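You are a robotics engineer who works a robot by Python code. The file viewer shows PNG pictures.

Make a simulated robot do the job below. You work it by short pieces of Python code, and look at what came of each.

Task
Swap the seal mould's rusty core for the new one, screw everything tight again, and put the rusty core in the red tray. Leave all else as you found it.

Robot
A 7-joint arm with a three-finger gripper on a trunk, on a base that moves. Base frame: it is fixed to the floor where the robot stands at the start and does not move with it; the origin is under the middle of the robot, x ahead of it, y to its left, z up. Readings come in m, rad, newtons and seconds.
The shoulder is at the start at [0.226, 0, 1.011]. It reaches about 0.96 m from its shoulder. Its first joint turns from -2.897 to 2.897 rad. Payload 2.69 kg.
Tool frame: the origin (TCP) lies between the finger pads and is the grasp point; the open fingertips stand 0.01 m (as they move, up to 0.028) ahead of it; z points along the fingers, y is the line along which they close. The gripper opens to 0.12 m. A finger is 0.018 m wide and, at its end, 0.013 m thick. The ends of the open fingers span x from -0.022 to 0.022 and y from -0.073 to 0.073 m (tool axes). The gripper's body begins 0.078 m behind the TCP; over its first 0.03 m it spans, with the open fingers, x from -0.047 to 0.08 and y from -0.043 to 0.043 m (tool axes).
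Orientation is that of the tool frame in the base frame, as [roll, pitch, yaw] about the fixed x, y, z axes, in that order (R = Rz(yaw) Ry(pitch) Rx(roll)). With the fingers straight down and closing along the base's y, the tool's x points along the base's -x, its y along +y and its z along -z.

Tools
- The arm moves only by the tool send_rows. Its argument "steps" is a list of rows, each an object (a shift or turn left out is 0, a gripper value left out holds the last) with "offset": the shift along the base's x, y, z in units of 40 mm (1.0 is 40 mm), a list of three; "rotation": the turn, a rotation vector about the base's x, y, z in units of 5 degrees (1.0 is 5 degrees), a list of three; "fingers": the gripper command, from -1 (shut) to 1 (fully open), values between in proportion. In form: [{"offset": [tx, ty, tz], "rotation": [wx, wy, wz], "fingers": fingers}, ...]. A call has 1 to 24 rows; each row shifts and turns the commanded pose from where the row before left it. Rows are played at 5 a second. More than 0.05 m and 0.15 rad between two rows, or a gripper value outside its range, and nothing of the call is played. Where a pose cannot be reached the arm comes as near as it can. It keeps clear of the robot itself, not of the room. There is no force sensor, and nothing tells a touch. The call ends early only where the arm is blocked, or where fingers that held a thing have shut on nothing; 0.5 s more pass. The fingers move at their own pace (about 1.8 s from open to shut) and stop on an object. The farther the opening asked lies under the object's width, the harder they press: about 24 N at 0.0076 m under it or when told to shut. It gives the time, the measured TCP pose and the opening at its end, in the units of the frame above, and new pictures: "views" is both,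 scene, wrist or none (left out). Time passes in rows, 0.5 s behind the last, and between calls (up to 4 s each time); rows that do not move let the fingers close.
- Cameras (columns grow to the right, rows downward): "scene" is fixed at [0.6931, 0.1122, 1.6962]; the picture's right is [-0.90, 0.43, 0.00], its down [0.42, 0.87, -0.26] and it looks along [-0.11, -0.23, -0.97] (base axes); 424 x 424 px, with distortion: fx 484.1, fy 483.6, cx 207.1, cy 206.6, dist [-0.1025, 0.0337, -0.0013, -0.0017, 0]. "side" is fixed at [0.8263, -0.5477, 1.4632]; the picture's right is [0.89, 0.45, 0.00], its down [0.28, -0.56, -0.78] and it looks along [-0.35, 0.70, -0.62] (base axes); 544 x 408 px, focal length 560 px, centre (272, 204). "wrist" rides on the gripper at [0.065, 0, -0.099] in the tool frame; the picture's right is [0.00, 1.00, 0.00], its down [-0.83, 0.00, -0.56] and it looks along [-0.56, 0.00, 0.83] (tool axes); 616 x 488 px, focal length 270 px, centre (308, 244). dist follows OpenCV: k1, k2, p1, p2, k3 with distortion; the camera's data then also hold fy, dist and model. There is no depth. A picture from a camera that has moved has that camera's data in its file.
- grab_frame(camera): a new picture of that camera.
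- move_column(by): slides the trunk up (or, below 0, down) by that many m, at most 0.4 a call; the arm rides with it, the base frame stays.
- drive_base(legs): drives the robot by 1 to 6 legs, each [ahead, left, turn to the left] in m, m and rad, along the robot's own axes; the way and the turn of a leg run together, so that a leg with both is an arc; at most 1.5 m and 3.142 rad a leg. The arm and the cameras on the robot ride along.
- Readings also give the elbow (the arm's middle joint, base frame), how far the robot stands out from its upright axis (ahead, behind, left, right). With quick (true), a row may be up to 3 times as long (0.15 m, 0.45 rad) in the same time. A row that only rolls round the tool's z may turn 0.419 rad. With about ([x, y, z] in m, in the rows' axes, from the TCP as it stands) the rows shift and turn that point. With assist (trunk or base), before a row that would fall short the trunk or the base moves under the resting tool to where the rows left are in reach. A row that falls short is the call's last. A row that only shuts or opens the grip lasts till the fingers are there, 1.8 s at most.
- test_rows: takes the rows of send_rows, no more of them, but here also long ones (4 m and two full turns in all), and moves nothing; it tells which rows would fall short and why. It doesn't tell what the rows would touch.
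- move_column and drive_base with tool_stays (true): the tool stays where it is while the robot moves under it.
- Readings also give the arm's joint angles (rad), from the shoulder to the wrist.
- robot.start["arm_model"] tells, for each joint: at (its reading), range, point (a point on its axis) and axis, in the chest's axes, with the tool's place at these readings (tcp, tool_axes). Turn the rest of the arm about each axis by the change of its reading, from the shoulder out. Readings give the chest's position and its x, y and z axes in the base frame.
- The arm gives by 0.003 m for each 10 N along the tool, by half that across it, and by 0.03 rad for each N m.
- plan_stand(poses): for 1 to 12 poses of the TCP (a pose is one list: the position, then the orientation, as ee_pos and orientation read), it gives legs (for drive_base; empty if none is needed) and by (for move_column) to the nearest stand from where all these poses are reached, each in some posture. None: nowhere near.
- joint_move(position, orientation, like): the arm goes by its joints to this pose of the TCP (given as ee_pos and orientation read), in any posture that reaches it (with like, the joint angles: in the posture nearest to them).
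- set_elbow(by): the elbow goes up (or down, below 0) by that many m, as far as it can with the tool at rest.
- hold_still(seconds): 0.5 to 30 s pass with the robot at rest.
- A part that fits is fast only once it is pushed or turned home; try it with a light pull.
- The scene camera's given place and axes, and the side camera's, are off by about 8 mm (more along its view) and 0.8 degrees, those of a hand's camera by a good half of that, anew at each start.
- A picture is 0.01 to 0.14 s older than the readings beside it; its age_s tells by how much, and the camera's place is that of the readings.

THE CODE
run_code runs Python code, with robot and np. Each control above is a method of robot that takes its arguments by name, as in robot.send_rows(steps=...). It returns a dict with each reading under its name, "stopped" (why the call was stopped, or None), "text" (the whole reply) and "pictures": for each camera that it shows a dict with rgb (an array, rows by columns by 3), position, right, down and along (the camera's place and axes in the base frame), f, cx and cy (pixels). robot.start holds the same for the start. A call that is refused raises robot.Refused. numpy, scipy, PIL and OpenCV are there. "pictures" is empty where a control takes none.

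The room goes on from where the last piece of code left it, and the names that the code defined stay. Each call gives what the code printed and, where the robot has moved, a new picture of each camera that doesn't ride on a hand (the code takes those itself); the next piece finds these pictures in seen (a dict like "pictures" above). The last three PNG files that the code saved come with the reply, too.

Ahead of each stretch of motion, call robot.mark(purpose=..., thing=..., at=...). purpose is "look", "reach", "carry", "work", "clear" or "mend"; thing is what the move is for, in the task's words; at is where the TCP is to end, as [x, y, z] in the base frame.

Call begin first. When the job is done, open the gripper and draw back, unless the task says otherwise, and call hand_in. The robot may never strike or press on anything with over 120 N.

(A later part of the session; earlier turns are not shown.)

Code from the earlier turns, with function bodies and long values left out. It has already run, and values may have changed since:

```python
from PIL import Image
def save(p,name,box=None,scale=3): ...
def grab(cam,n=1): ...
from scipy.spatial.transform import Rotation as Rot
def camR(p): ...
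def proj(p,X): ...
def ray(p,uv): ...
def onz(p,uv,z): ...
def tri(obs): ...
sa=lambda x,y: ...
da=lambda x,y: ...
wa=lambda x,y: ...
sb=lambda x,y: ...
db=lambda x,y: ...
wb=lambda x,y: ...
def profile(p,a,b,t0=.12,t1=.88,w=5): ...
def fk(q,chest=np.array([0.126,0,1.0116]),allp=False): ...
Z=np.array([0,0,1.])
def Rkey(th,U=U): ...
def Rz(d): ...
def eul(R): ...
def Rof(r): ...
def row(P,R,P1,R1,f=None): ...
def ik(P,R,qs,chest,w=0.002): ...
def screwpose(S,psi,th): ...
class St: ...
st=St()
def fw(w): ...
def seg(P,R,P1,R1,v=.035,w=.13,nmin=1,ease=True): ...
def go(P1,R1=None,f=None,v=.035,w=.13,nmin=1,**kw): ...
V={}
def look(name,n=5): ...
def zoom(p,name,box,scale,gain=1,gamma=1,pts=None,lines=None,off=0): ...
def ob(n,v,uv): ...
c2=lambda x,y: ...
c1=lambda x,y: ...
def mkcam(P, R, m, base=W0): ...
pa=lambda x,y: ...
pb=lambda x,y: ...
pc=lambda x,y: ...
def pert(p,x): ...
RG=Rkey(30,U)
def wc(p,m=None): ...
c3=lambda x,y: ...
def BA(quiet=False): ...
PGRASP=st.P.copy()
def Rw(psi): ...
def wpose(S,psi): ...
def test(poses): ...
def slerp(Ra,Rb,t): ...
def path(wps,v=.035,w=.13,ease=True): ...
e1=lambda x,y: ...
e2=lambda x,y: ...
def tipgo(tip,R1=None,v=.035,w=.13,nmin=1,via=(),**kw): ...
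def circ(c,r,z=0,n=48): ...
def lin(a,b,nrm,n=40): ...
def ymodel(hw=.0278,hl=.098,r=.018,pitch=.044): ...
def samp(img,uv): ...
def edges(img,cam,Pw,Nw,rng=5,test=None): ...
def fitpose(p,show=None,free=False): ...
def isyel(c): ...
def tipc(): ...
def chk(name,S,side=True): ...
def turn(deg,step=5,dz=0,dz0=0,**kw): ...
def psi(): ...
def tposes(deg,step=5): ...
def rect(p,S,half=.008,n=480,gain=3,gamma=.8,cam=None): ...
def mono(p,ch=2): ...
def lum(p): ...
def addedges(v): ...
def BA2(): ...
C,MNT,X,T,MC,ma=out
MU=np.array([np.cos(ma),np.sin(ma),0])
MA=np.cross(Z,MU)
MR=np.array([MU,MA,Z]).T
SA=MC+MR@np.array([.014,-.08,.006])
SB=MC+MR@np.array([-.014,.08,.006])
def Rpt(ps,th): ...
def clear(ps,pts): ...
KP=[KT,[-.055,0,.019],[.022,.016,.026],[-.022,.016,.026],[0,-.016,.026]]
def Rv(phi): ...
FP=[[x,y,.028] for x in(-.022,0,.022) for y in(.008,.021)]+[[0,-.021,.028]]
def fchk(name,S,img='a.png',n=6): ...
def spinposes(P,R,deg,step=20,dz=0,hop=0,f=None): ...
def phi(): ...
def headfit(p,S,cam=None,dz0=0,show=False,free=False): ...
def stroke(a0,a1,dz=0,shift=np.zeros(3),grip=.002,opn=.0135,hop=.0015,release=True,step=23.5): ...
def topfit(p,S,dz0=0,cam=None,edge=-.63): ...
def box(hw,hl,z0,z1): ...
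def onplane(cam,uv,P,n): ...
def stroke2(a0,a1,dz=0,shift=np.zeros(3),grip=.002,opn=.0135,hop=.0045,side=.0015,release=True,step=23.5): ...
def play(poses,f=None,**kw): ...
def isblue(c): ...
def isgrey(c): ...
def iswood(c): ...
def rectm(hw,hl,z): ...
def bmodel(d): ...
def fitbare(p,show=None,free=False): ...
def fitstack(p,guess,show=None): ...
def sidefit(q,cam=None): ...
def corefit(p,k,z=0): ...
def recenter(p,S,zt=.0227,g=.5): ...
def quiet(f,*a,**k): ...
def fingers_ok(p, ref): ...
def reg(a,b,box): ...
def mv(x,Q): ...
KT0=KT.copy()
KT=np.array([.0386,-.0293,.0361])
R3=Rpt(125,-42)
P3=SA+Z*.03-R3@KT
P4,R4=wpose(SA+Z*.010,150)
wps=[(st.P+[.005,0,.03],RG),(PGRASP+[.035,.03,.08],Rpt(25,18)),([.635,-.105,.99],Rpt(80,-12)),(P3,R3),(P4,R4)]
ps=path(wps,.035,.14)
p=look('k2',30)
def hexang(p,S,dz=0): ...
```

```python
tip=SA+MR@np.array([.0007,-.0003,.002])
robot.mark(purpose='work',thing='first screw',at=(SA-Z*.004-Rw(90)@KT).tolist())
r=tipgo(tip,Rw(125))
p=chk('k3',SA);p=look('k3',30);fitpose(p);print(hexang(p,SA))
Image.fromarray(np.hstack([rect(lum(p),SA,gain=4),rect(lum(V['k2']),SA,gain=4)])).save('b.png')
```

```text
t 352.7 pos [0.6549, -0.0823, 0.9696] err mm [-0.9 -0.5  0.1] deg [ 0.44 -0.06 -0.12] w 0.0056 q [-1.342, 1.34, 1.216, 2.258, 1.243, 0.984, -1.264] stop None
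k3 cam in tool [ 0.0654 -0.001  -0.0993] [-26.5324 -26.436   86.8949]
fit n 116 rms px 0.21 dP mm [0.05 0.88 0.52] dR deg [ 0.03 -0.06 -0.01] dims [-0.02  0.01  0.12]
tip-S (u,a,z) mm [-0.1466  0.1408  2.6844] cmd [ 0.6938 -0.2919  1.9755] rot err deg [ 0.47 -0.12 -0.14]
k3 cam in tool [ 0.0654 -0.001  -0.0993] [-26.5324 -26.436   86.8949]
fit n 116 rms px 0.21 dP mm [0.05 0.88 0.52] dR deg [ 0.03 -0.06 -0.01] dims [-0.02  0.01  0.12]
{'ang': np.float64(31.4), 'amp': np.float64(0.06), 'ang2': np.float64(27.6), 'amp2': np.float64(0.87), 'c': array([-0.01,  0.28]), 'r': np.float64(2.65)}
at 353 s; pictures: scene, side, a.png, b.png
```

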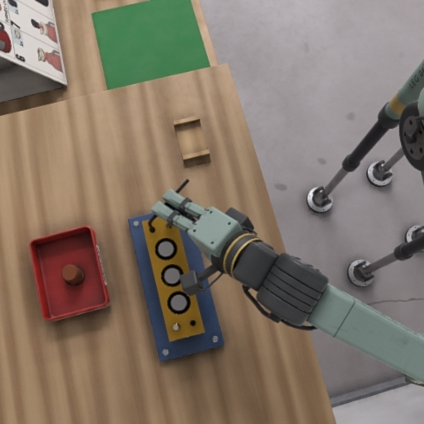

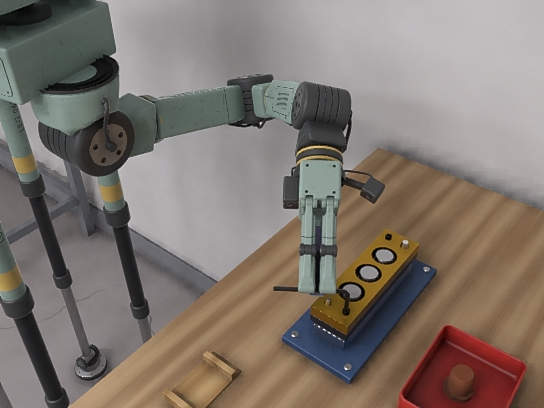

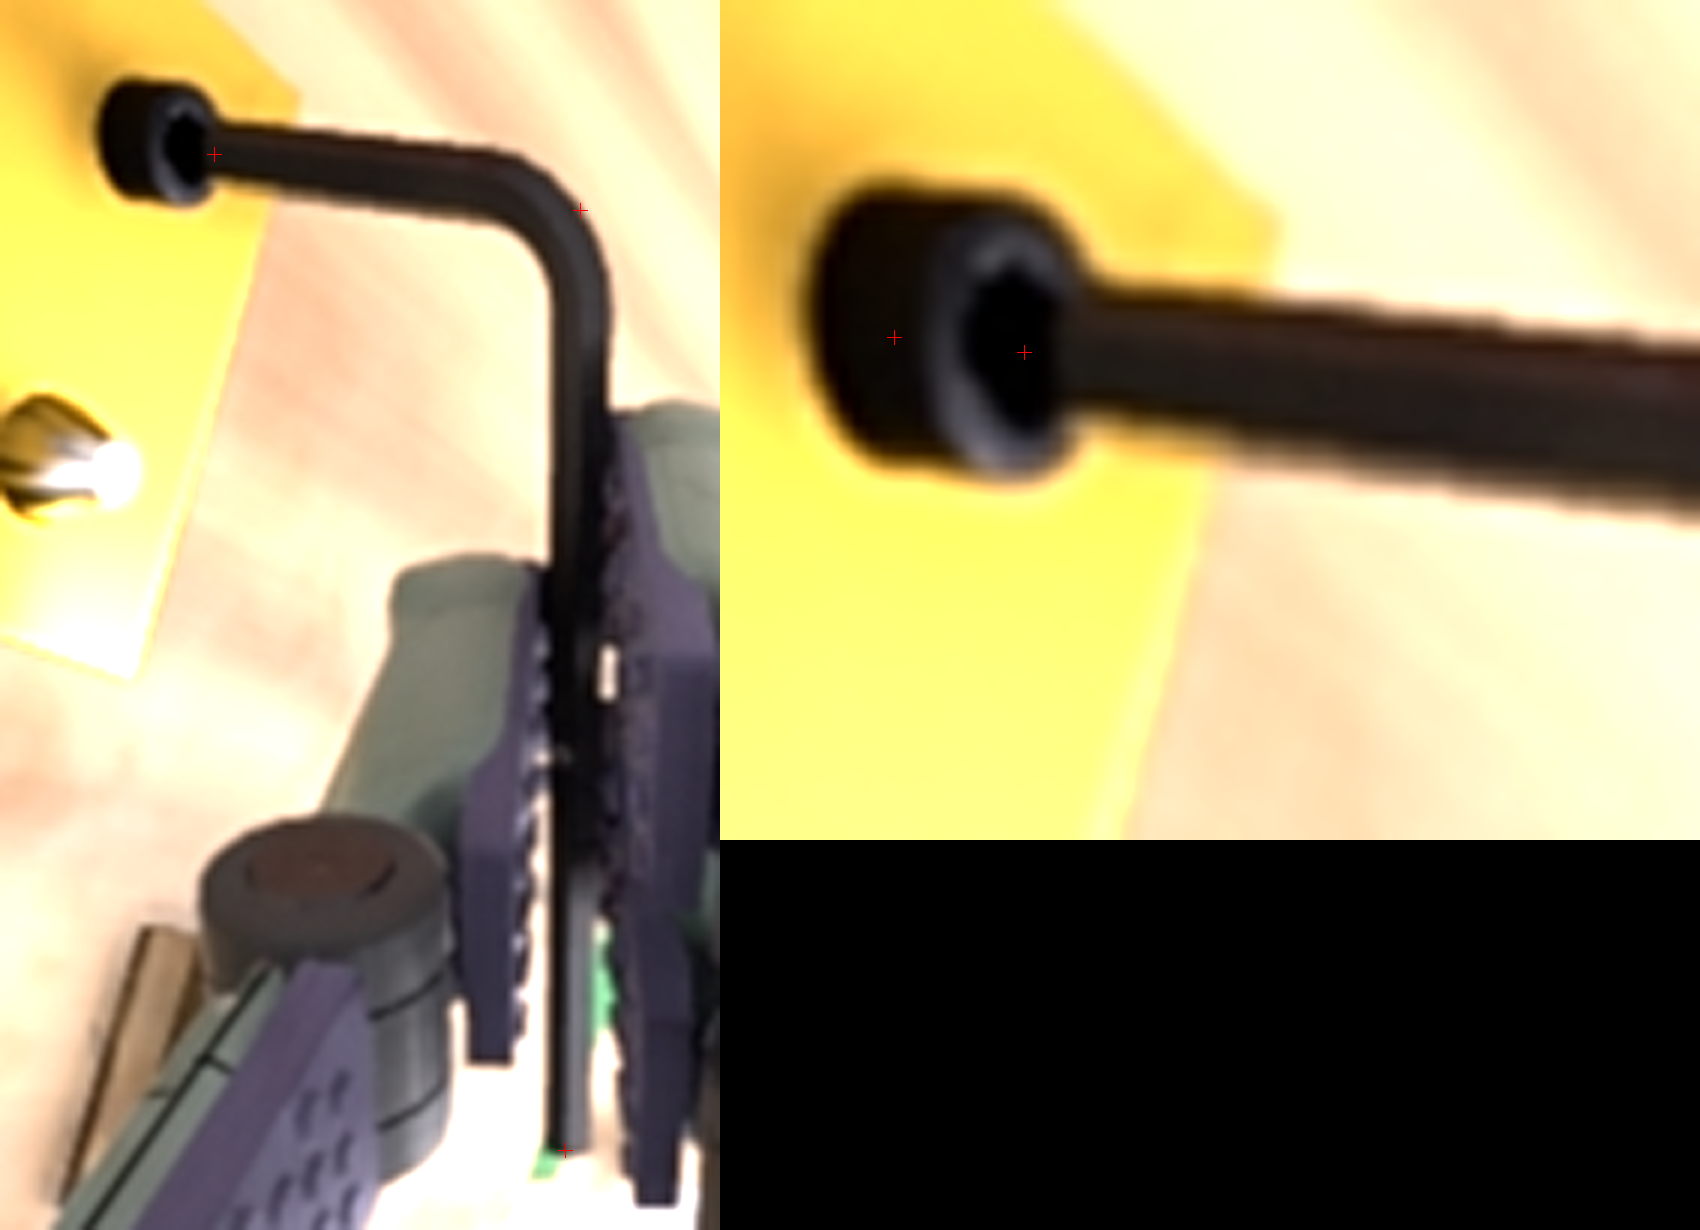

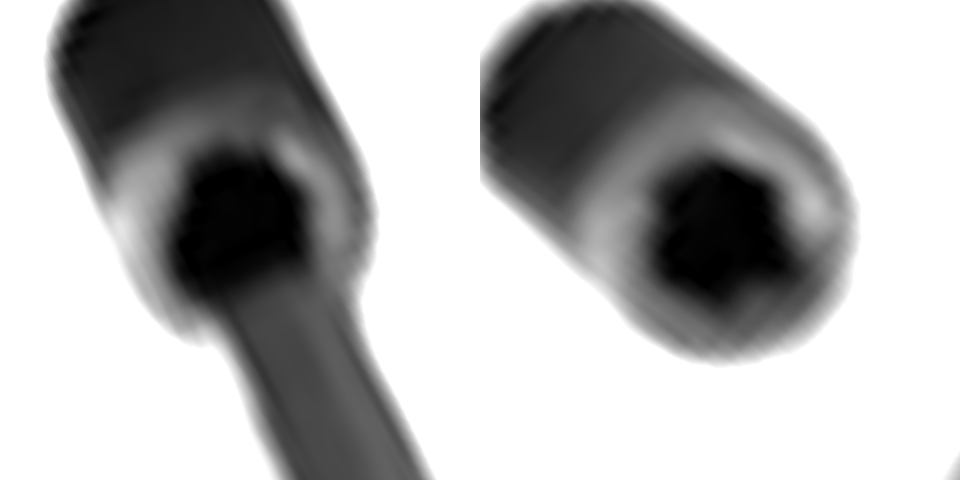

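```python
r=tipgo(tipc()-Z*.006,Rw(122),nmin=3)
p=chk('k4',SA)
```

```text
t 353.6 pos [0.6553, -0.0788, 0.966] err mm [-0.5  0.8  2.5] deg [ 0.08 -0.95 -0.22] w 0.0056 q [-1.335, 1.309, 1.216, 2.231, 1.201, 1.018, -1.169] stop None
k4 cam in tool [ 0.0638  0.0004 -0.1001] [-26.4757 -26.4477  86.7039]
fit n 119 rms px 0.22 dP mm [-1.    0.13  0.71] dR deg [ 0.09 -0.03 -0.03] dims [-0.04  0.01  0.12]
tip-S (u,a,z) mm [-0.2594  0.3626 -0.0985] cmd [ 0.6453 -0.3016 -4.0245] rot err deg [ 0.18 -0.98 -0.25]
at 354 s; pictures: scene, side, a.png
```

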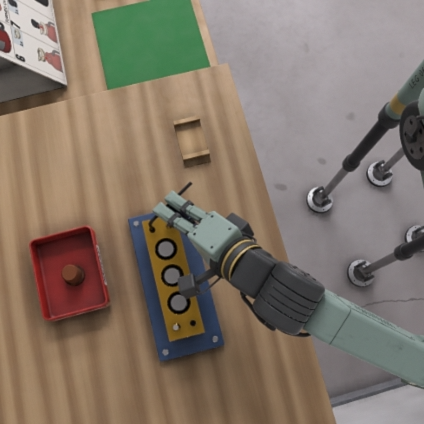

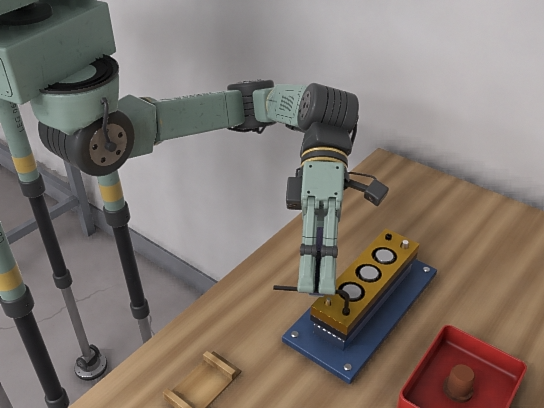

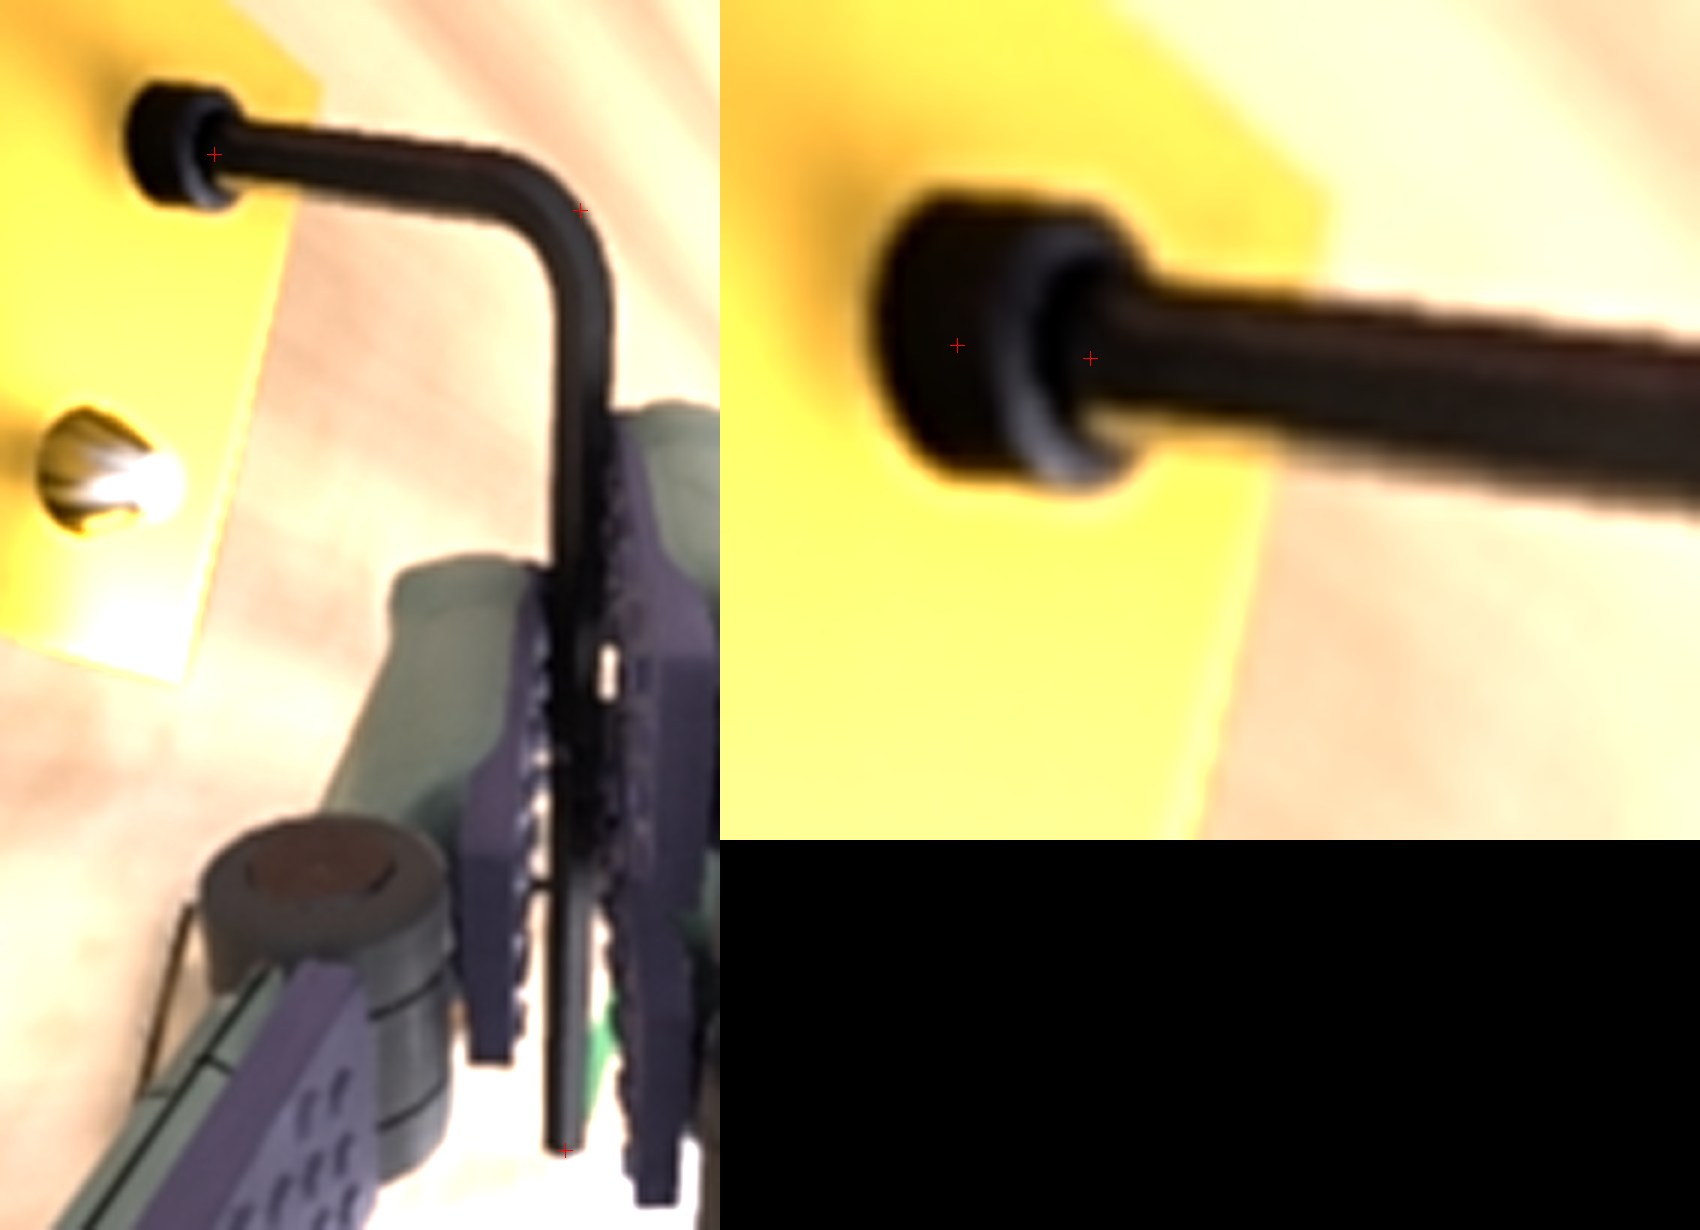

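```python
p=look('k4',40);Pf,Rf=fitpose(p)
def hexl(c,ang,r): 
    t=np.radians(ang+np.arange(7)*60);return c+r*(np.cos(t)[:,None]*MU+np.sin(t)[:,None]*MA)
def ring(c,r):
    t=np.linspace(0,2*np.pi,50);return c+r*(np.cos(t)[:,None]*MU+np.sin(t)[:,None]*MA)
ims=[]
for q in ('k3','k4','w8'):
    v=V[q];(Pf,Rf),_=quiet(fitpose,v);kt=KT0 if q[0]=='w' else KT;tp=Pf+Rf@kt
    ps_=np.degrees(Rot.from_matrix(Rf@Rw(90).T).as_rotvec()[2])+.2
    a=zoom(lum(v),None,(230,104,272,138),14,gain=3.5,gamma=.8)
    b=zoom(lum(v),None,(230,104,272,138),14,gain=3.5,gamma=.8,lines=[proj(v['cam'],ring(SA,.005)),proj(v['cam'],ring(SA-Z*.006,.005)),proj(v['cam'],hexl(tp,ps_,.00289)),proj(v['cam'],hexl(tp+Z*.01,ps_,.00289))])
    ims.append(np.vstack([a,b]))
Image.fromarray(np.hstack(ims)).save('a.png')
(Pf,Rf),_=quiet(fitpose,p);tp=Pf+Rf@KT
g=grab('side',12);c=proj(C['side'],SA)[0].astype(int)
a=zoom(g,None,(c[0]-20,c[1]-28,c[0]+20,c[1]+14),18,gain=2,pts=proj(C['side'],[SA,tp+Z*.01,tp+Z*.02]))
g=grab('scene',12);c=proj(C['scene'],SA)[0].astype(int)
b=zoom(g,None,(c[0]-20,c[1]-28,c[0]+20,c[1]+14),18,gain=2,pts=proj(C['scene'],[SA,tp+Z*.01,tp+Z*.02]))
Image.fromarray(np.hstack([a,b])).save('b.png')
```

```text
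k4 cam in tool [ 0.0638  0.0004 -0.1001] [-26.4757 -26.4477  86.7039]
fit n 119 rms px 0.22 dP mm [-1.    0.13  0.71] dR deg [ 0.09 -0.03 -0.02] dims [-0.04  0.01  0.12]
side noise 1.0816662076655106
scene noise 1.0827575215649339
at 354 s; pictures: a.png, b.png
```

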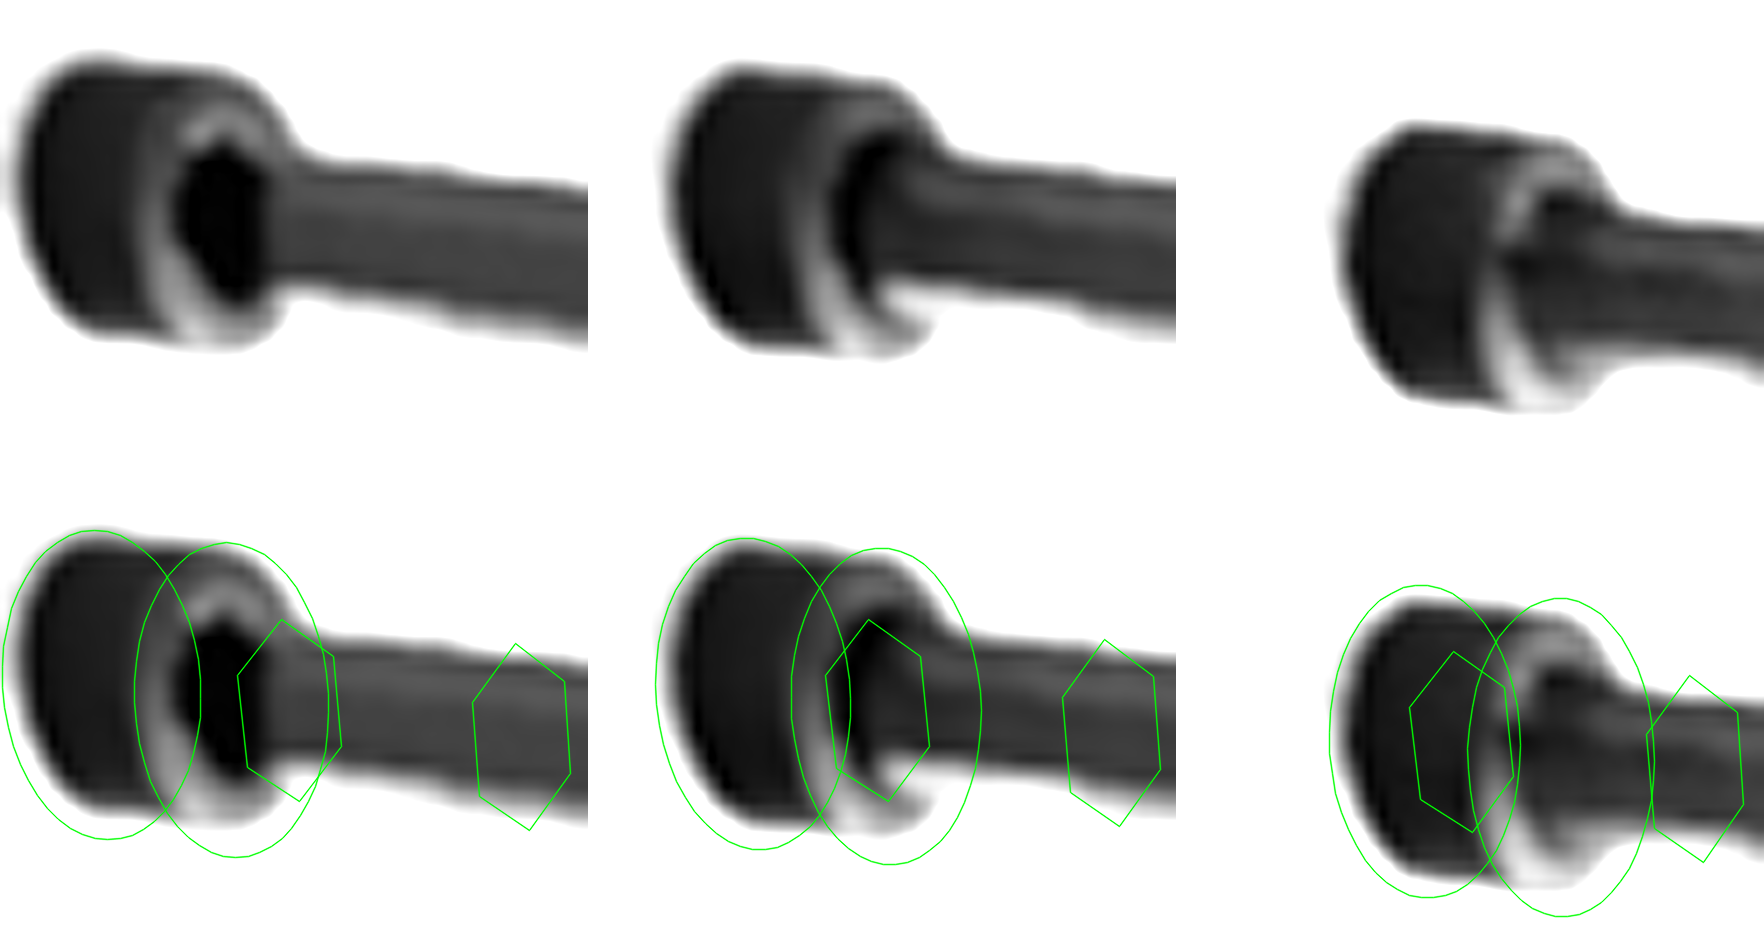

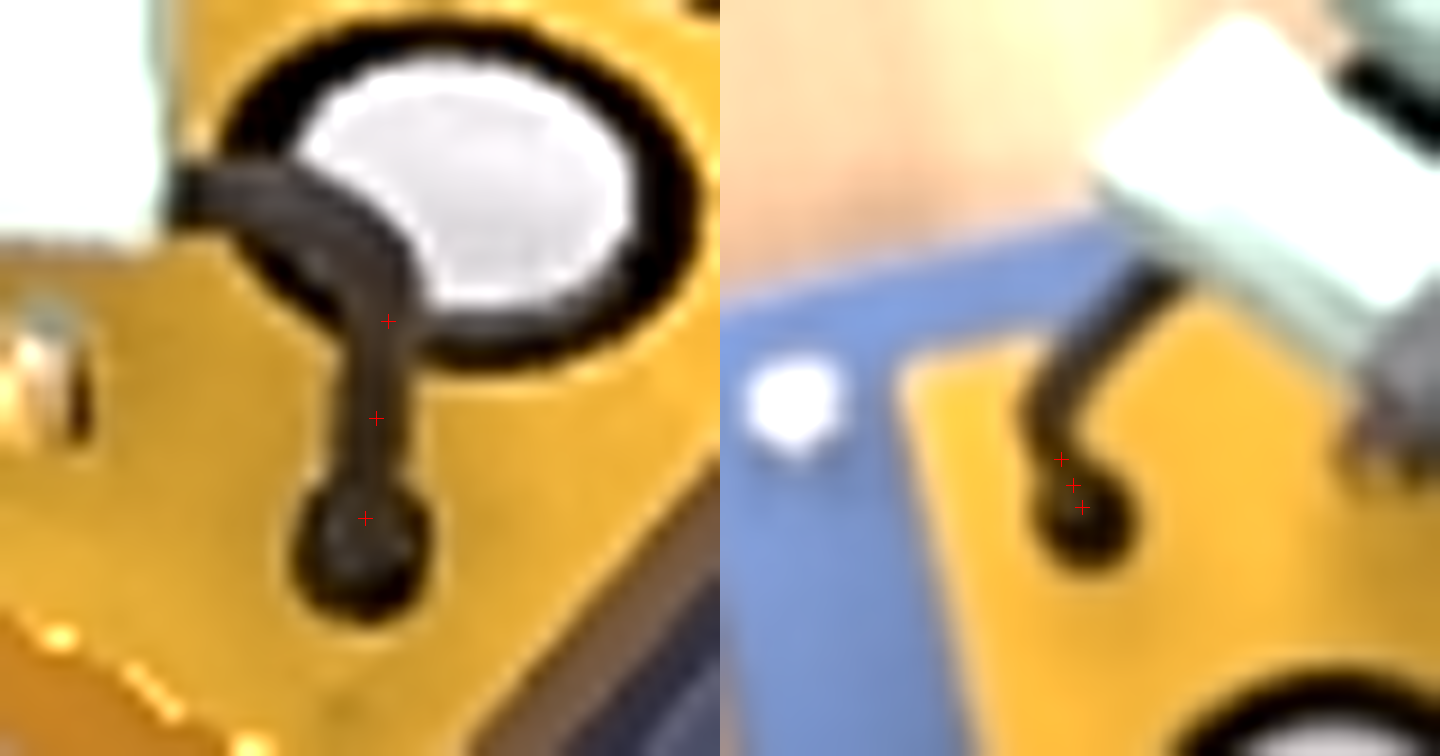

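```python
g=grab('scene',20);(Pf,Rf),_=quiet(fitpose,p)
lat=np.cross(Z,Rf[:,0]);lat*=np.sign(lat@Rf[:,2]);print('away dir',lat@MR)
s=np.linspace(-.007,.007,57)
def cen(c,d):
    v=samp(g['flt'],proj(C['scene'],c+s[:,None]*d))@[.299,.587,.114];gr=np.gradient(v)
    a=np.clip(-gr-.3*(-gr).max(),0,None);b=np.clip(gr-.3*gr.max(),0,None);e0=(a*s).sum()/a.sum();e1=(b*s).sum()/b.sum();return round((e0+e1)*500,2),round((e1-e0)*1000,2)
for x in (.032,.03,.028,.026,-.03,-.035,-.04,-.045,-.05): print(x,cen(Pf+Rf@[x,0,.021],lat))
s=np.linspace(-.009,.009,73)
print('head A',cen(SA-Z*.003,MU),'head B',cen(SB-Z*.003,MU),cen(SB-Z*.003,MA),cen(SB-Z*.003,lat))
for q in ('w4','k1','w10','w11','k2','k3','k4'):
    v=V[q];l=v['flt']@[.299,.587,.114];o=[]
    for y in (150,155,160,278,283):
        rowv=l[y-1:y+2,298:322].mean(0);gr=np.gradient(rowv);xs=np.arange(298,322)+.5
        a=np.clip(-gr-.3*(-gr).max(),0,None);b=np.clip(gr-.3*gr.max(),0,None);o.append((round(float((a*xs).sum()/a.sum()),2),round(float((b*xs).sum()/b.sum()),2)))
    print(q,o)
```

```text
scene noise 1.0804472302393624
away dir [ 0.5306 -0.8475  0.    ]
0.032 (np.float64(0.26), np.float64(4.8))
0.03 (np.float64(0.38), np.float64(4.69))
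0.028 (np.float64(0.48), np.float64(4.5))
0.026 (np.float64(0.56), np.float64(4.49))
-0.03 (np.float64(0.14), np.float64(4.66))
-0.035 (np.float64(0.13), np.float64(4.8))
-0.04 (np.float64(0.09), np.float64(4.71))
-0.045 (np.float64(0.14), np.float64(4.75))
-0.05 (np.float64(0.14), np.float64(5.14))
head A (np.float64(0.25), np.float64(8.91)) head B (np.float64(0.04), np.float64(8.63)) (np.float64(-0.15), np.float64(8.61)) (np.float64(0.23), np.float64(8.54))
w4 [(303.85, 311.85), (304.75, 312.8), (306.48, 319.26), (305.5, 313.53), (305.5, 313.34)]
k1 [(303.52, 316.69), (306.24, 316.92), (306.35, 317.63), (305.78, 313.51), (305.7, 313.49)]
w10 [(306.72, 317.31), (306.63, 317.02), (306.64, 316.67), (312.69, 308.72), (313.33, 309.04)]
w11 [(306.62, 317.27), (306.61, 316.99), (306.61, 316.66), (311.25, 313.47), (311.94, 313.47)]
k2 [(306.65, 317.12), (306.63, 316.72), (306.64, 316.6), (310.97, 310.33), (310.9, 309.05)]
k3 [(306.63, 317.06), (306.63, 316.65), (306.64, 316.57), (310.24, 312.88), (307.87, 311.5)]
k4 [(307.37, 317.52), (307.34, 317.41), (307.23, 317.09), (310.6, 313.18), (311.25, 312.62)]
at 354 s; pictures: none, as the robot has not moved
```

```python
r=tipgo(tipc()+Z*.0008-lat*.0006,Rw(115),nmin=3)
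p=chk('k5',SA)
```

```text
t 354.4 pos [0.6548, -0.0729, 0.9642] err mm [-1.4  1.  -0.1] deg [ 0.07 -0.16  0.14] w 0.0056 q [-1.295, 1.286, 1.196, 2.142, 1.096, 1.122, -1.019] stop None
k5 cam in tool [ 0.0656  0.0008 -0.0989] [-26.5077 -26.4598  86.8931]
fit n 119 rms px 0.27 dP mm [0.76 0.2  0.47] dR deg [ 0.08 -0.03 -0.02] dims [-0.03  0.02  0.11]
tip-S (u,a,z) mm [-0.3686  1.4816 -2.7466] cmd [ 0.3642  0.2526 -3.2245] rot err deg [ 0.15 -0.18  0.12]
at 354 s; pictures: scene, side, a.png
```

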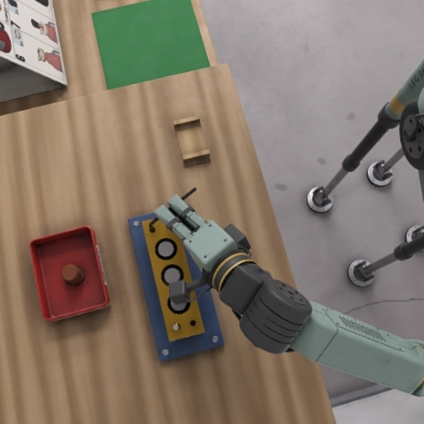

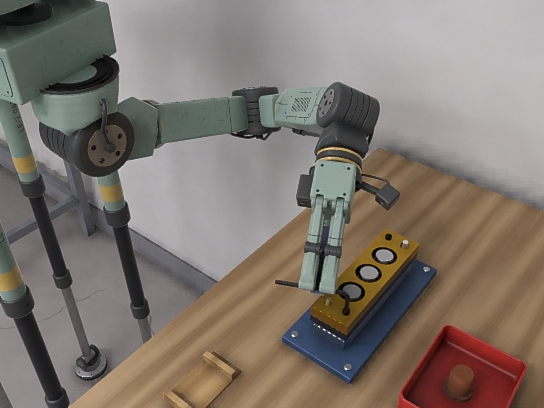

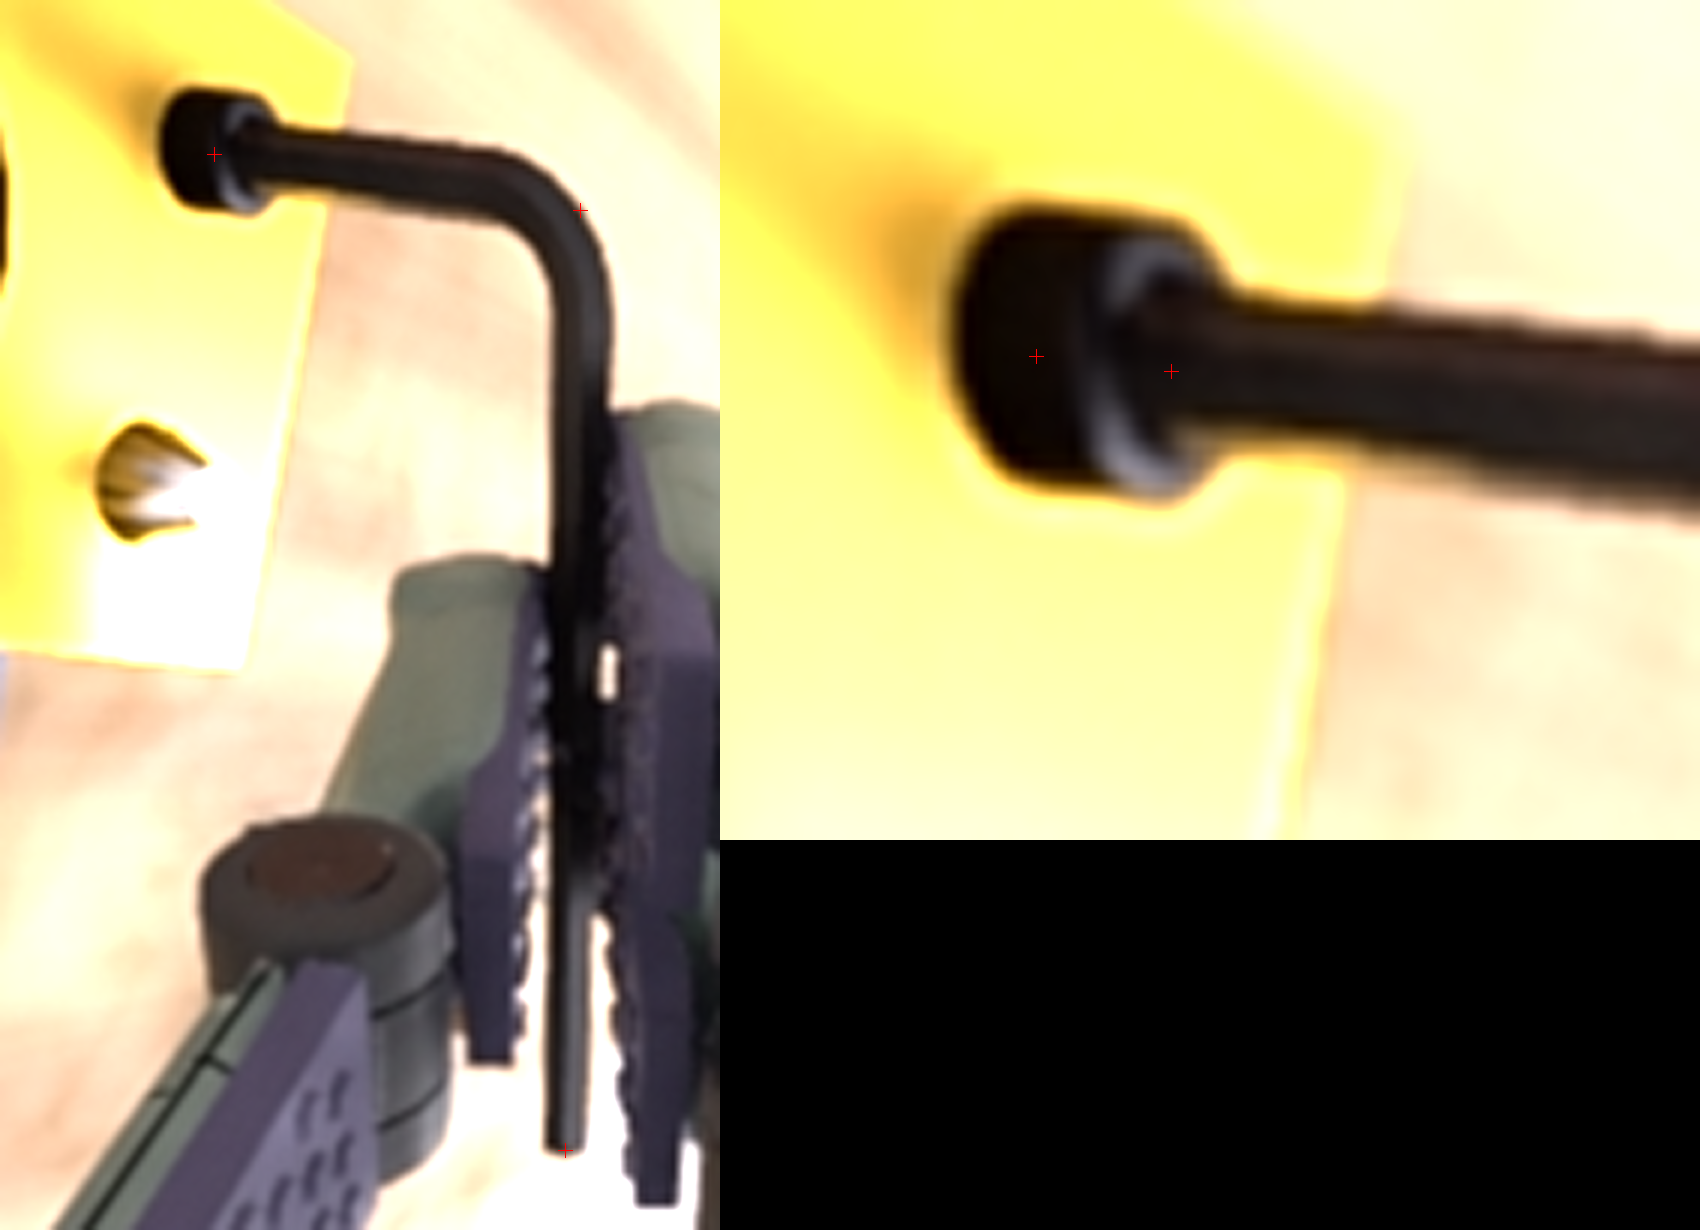

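```python
KT=KT+np.array([0,.5,.866])*.0013
def keyang(p):
    (g,_)=quiet(grab,'scene',8);(Pf,Rf),_=quiet(fitpose,p)
    lat=np.cross(Z,Rf[:,0]);lat*=np.sign(lat@Rf[:,2]);s=np.linspace(-.008,.008,65);xs=[];os_=[]
    for x in (.032,.03,.028,-.032,-.036,-.04,-.044,-.048):
        v=samp(g['flt'],proj(C['scene'],Pf+Rf@[x,0,.021]+s[:,None]*lat))@[.299,.587,.114];gr=np.gradient(v)
        a=np.clip(-gr-.4*(-gr).max(),0,None);b=np.clip(gr-.4*gr.max(),0,None);e0=(a*s).sum()/a.sum();e1=(b*s).sum()/b.sum()
        if .004<e1-e0<.0062: xs.append(x);os_.append((e0+e1)/2)
    hand=np.degrees(Rot.from_matrix(Rf@Rw(90).T).as_rotvec()[2])+90
    d=np.nan
    if len(xs)>2 and max(xs)>0>min(xs):
        k_=np.polyfit(xs,os_,1)[0];d=np.degrees(k_)*np.sign(np.cross(Rf[:,0],lat)[2])
    return dict(cmd=round(psi(),2),hand=round(hand,2),key=round(hand+d,2),off=np.round(np.array(os_)*1000,2).tolist())
print(keyang(p))
r=turn(-15,step=4,dz0=-.001)
p=chk('k6',SA);print(keyang(p))
```

```text
{'cmd': np.float64(115.0), 'hand': np.float64(115.12), 'key': np.float64(114.99), 'off': [0.38, 0.26, 0.27, 0.07, 0.25, 0.05, 0.24, 0.12]}
t 355.5 pos [0.6591, -0.0626, 0.9643] err mm [-0.7  0.8  1. ] deg [-0.02  0.23  0.07] w 0.0056 q [-1.182, 1.271, 1.157, 1.941, 0.927, 1.346, -0.75] stop None
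k6 cam in tool [ 0.0627  0.0001 -0.0983] [-26.492  -26.2624  86.9776]
fit n 141 rms px 0.2 dP mm [-0.17 -1.15 -0.27] dR deg [ 0.02 -0.01  0.04] dims [-0.02  0.01  0.12]
tip-S (u,a,z) mm [ 0.0315 -1.4381 -3.6499] cmd [ 0.9243 -0.9322 -4.2245] rot err deg [0.01 0.22 0.11]
{'cmd': np.float64(100.0), 'hand': np.float64(100.11), 'key': np.float64(nan), 'off': [1.26, 1.44, 1.48, 1.63, 1.81]}
at 355 s; pictures: scene, side, a.png
```

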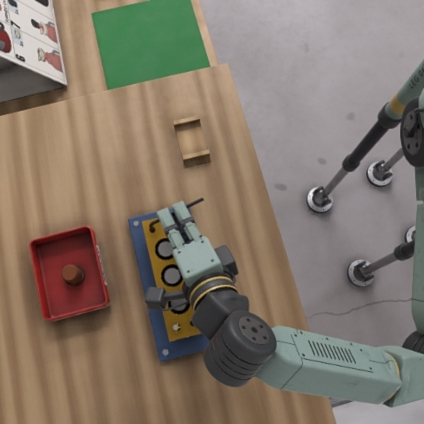

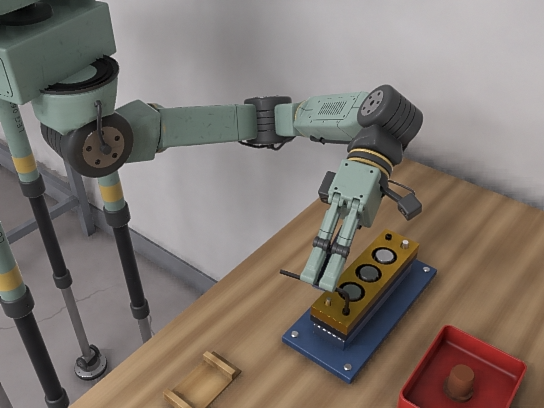

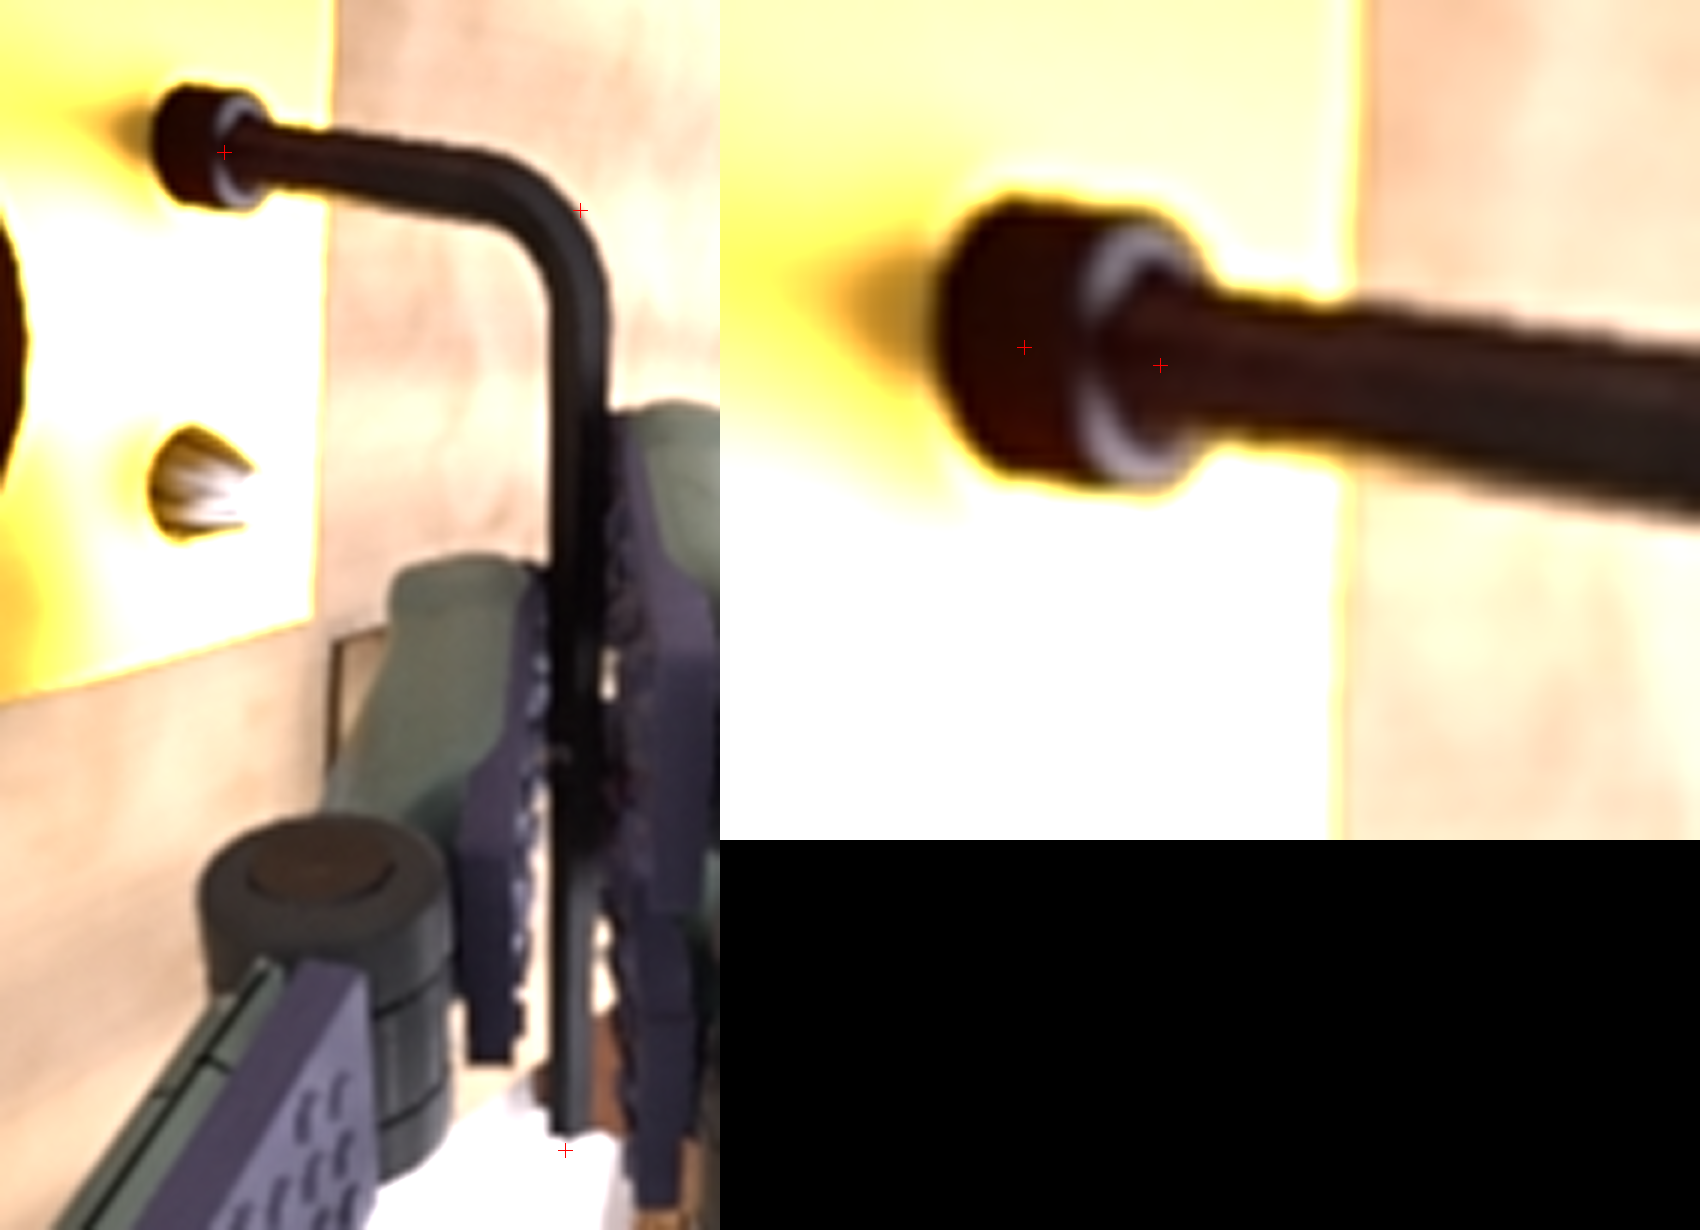

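```python
def keyang(p,show=None):
    (Pf,Rf),_=quiet(fitpose,p)
    lat=np.cross(Z,Rf[:,0]);lat*=np.sign(lat@Rf[:,2]);out=dict(cmd=round(float(psi()),2))
    hand=np.degrees(Rot.from_matrix(Rf@Rw(90).T).as_rotvec()[2])+90;out['hand']=round(float(hand),2);ims=[]
    for cam,half in (('scene',.007),('side',.009)):
        (g,_)=quiet(grab,cam,10);p[cam]=g;s=np.linspace(-half,half,71);xs=[];os_=[];ws=[]
        for x in (.030,.028,.026,-.032,-.036,-.04,-.044,-.048):
            c0=0
            for it in range(2):
                v=samp(g['flt'],proj(C[cam],Pf+Rf@[x,0,.021]+(s+c0)[:,None]*lat))@[.299,.587,.114];gr=np.gradient(v)
                i0=15+np.argmin(v[15:-15]);gl=-gr*(np.arange(71)<i0);gh=gr*(np.arange(71)>i0)
                a=np.clip(gl-.4*gl.max(),0,None);b=np.clip(gh-.4*gh.max(),0,None);e0=(a*s).sum()/(a.sum()+1e-9);e1=(b*s).sum()/(b.sum()+1e-9);c0+=(e0+e1)/2
            xs.append(x);os_.append(c0);ws.append(e1-e0)
        d=np.degrees(np.polyfit(xs,os_,1)[0])*np.sign(np.cross(Rf[:,0],lat)[2])
        out[cam]=round(float(hand+d),2);print(cam,np.round(np.array(os_)*1000,2),np.round(np.array(ws)*1000,1))
        c=proj(C[cam],Pf+Rf@[-.008,0,.021])[0].astype(int)
        ims.append(zoom(g,None,(c[0]-45,c[1]-40,c[0]+45,c[1]+45),9,gain=1.5,pts=proj(C[cam],[Pf+Rf@[x,0,.021]+o*lat for x,o in zip(xs,os_)])))
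    if show:Image.fromarray(np.hstack(ims)).save(show)
    return out
print(keyang(p,'b.png'))
```

```text
scene [-1.31 -0.98 -0.97  1.28  1.45  1.5   1.62  1.79] [4.7 4.4 4.3 4.7 4.6 4.6 4.8 4.9]
side [2.73 1.6  0.09 2.   2.26 2.2  2.41 2.63] [5.6 4.7 3.1 6.3 6.2 6.7 6.7 6.6]
{'cmd': 100.0, 'hand': 100.11, 'scene': 102.31, 'side': 100.8}
at 355 s; pictures: b.png
```

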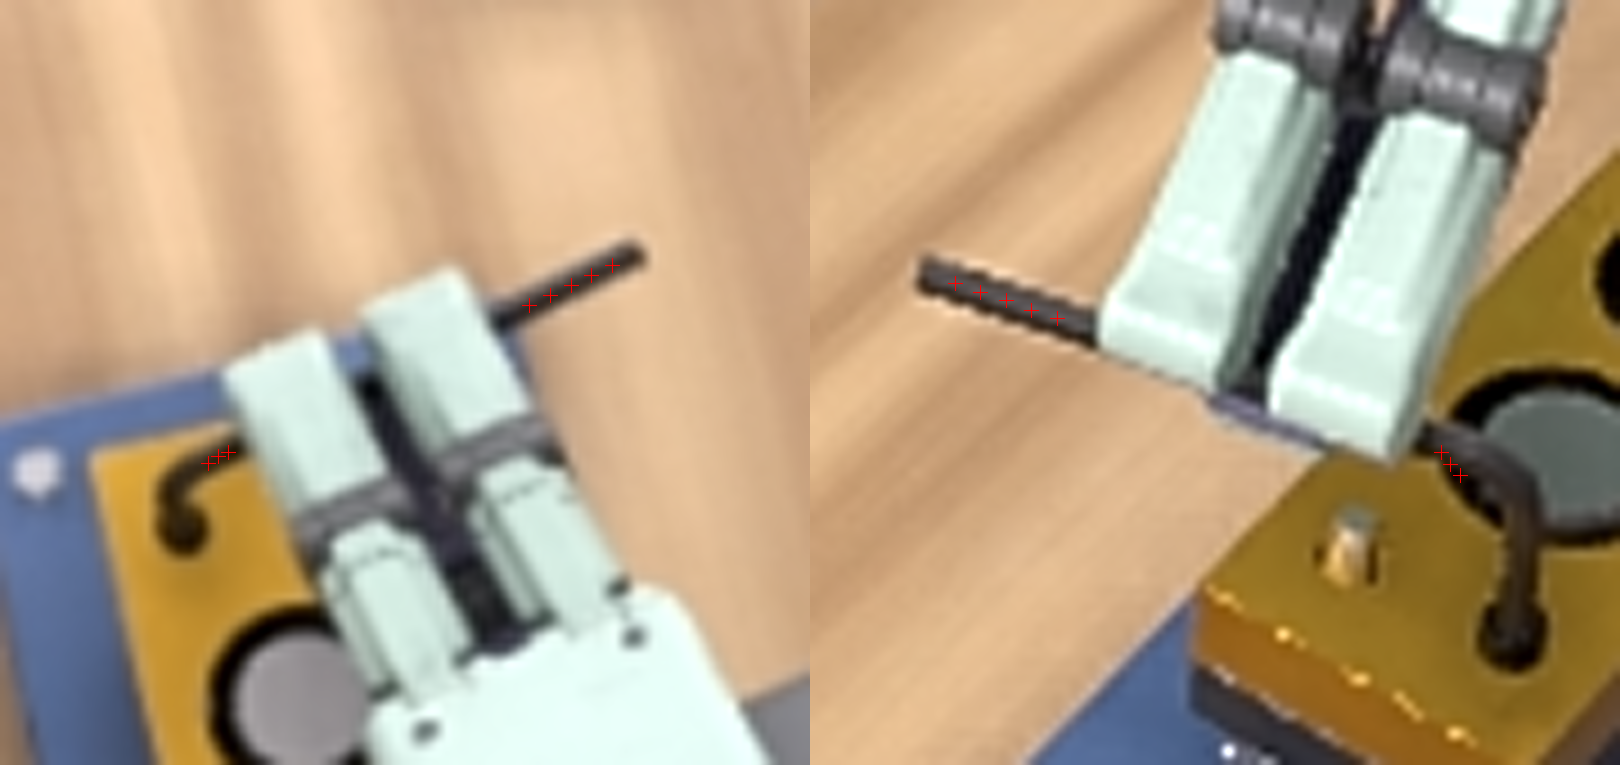

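```python
def away(R=None):
    R=st.R if R is None else R;l=np.cross(Z,R[:,0]);return l*np.sign(l@R[:,2])
r=go(st.P-away()*.003,nmin=2)
p=chk('k7',SA);print(keyang(p))
```

```text
t 356.1 pos [0.6589, -0.0621, 0.9641] err mm [-1.  -1.7  0.8] deg [-0.02  0.12  0.01] w 0.0056 q [-1.182, 1.269, 1.157, 1.939, 0.925, 1.349, -0.745] stop None
k7 cam in tool [ 0.0629  0.0001 -0.0981] [-26.5456 -26.3205  87.0663]
fit n 129 rms px 0.2 dP mm [-0.04 -1.2  -0.25] dR deg [-0.03 -0.01 -0.09] dims [-0.01  0.01  0.12]
tip-S (u,a,z) mm [-0.0736 -1.175  -3.734 ] cmd [ 0.409   2.0249 -4.2245] rot err deg [-0.05  0.11 -0.08]
scene [-1.28 -1.11 -1.25  0.9   1.24  1.54  1.7   1.76] [4.7 4.5 4.6 4.6 4.8 5.  4.5 4.6]
side [1.64 1.76 0.65 1.8  2.65 2.71 2.72 2.95] [8.2 4.7 2.4 7.4 6.1 6.3 6.7 6.5]
{'cmd': 100.0, 'hand': 99.92, 'scene': 102.15, 'side': 100.97}
at 356 s; pictures: scene, side, a.png
```

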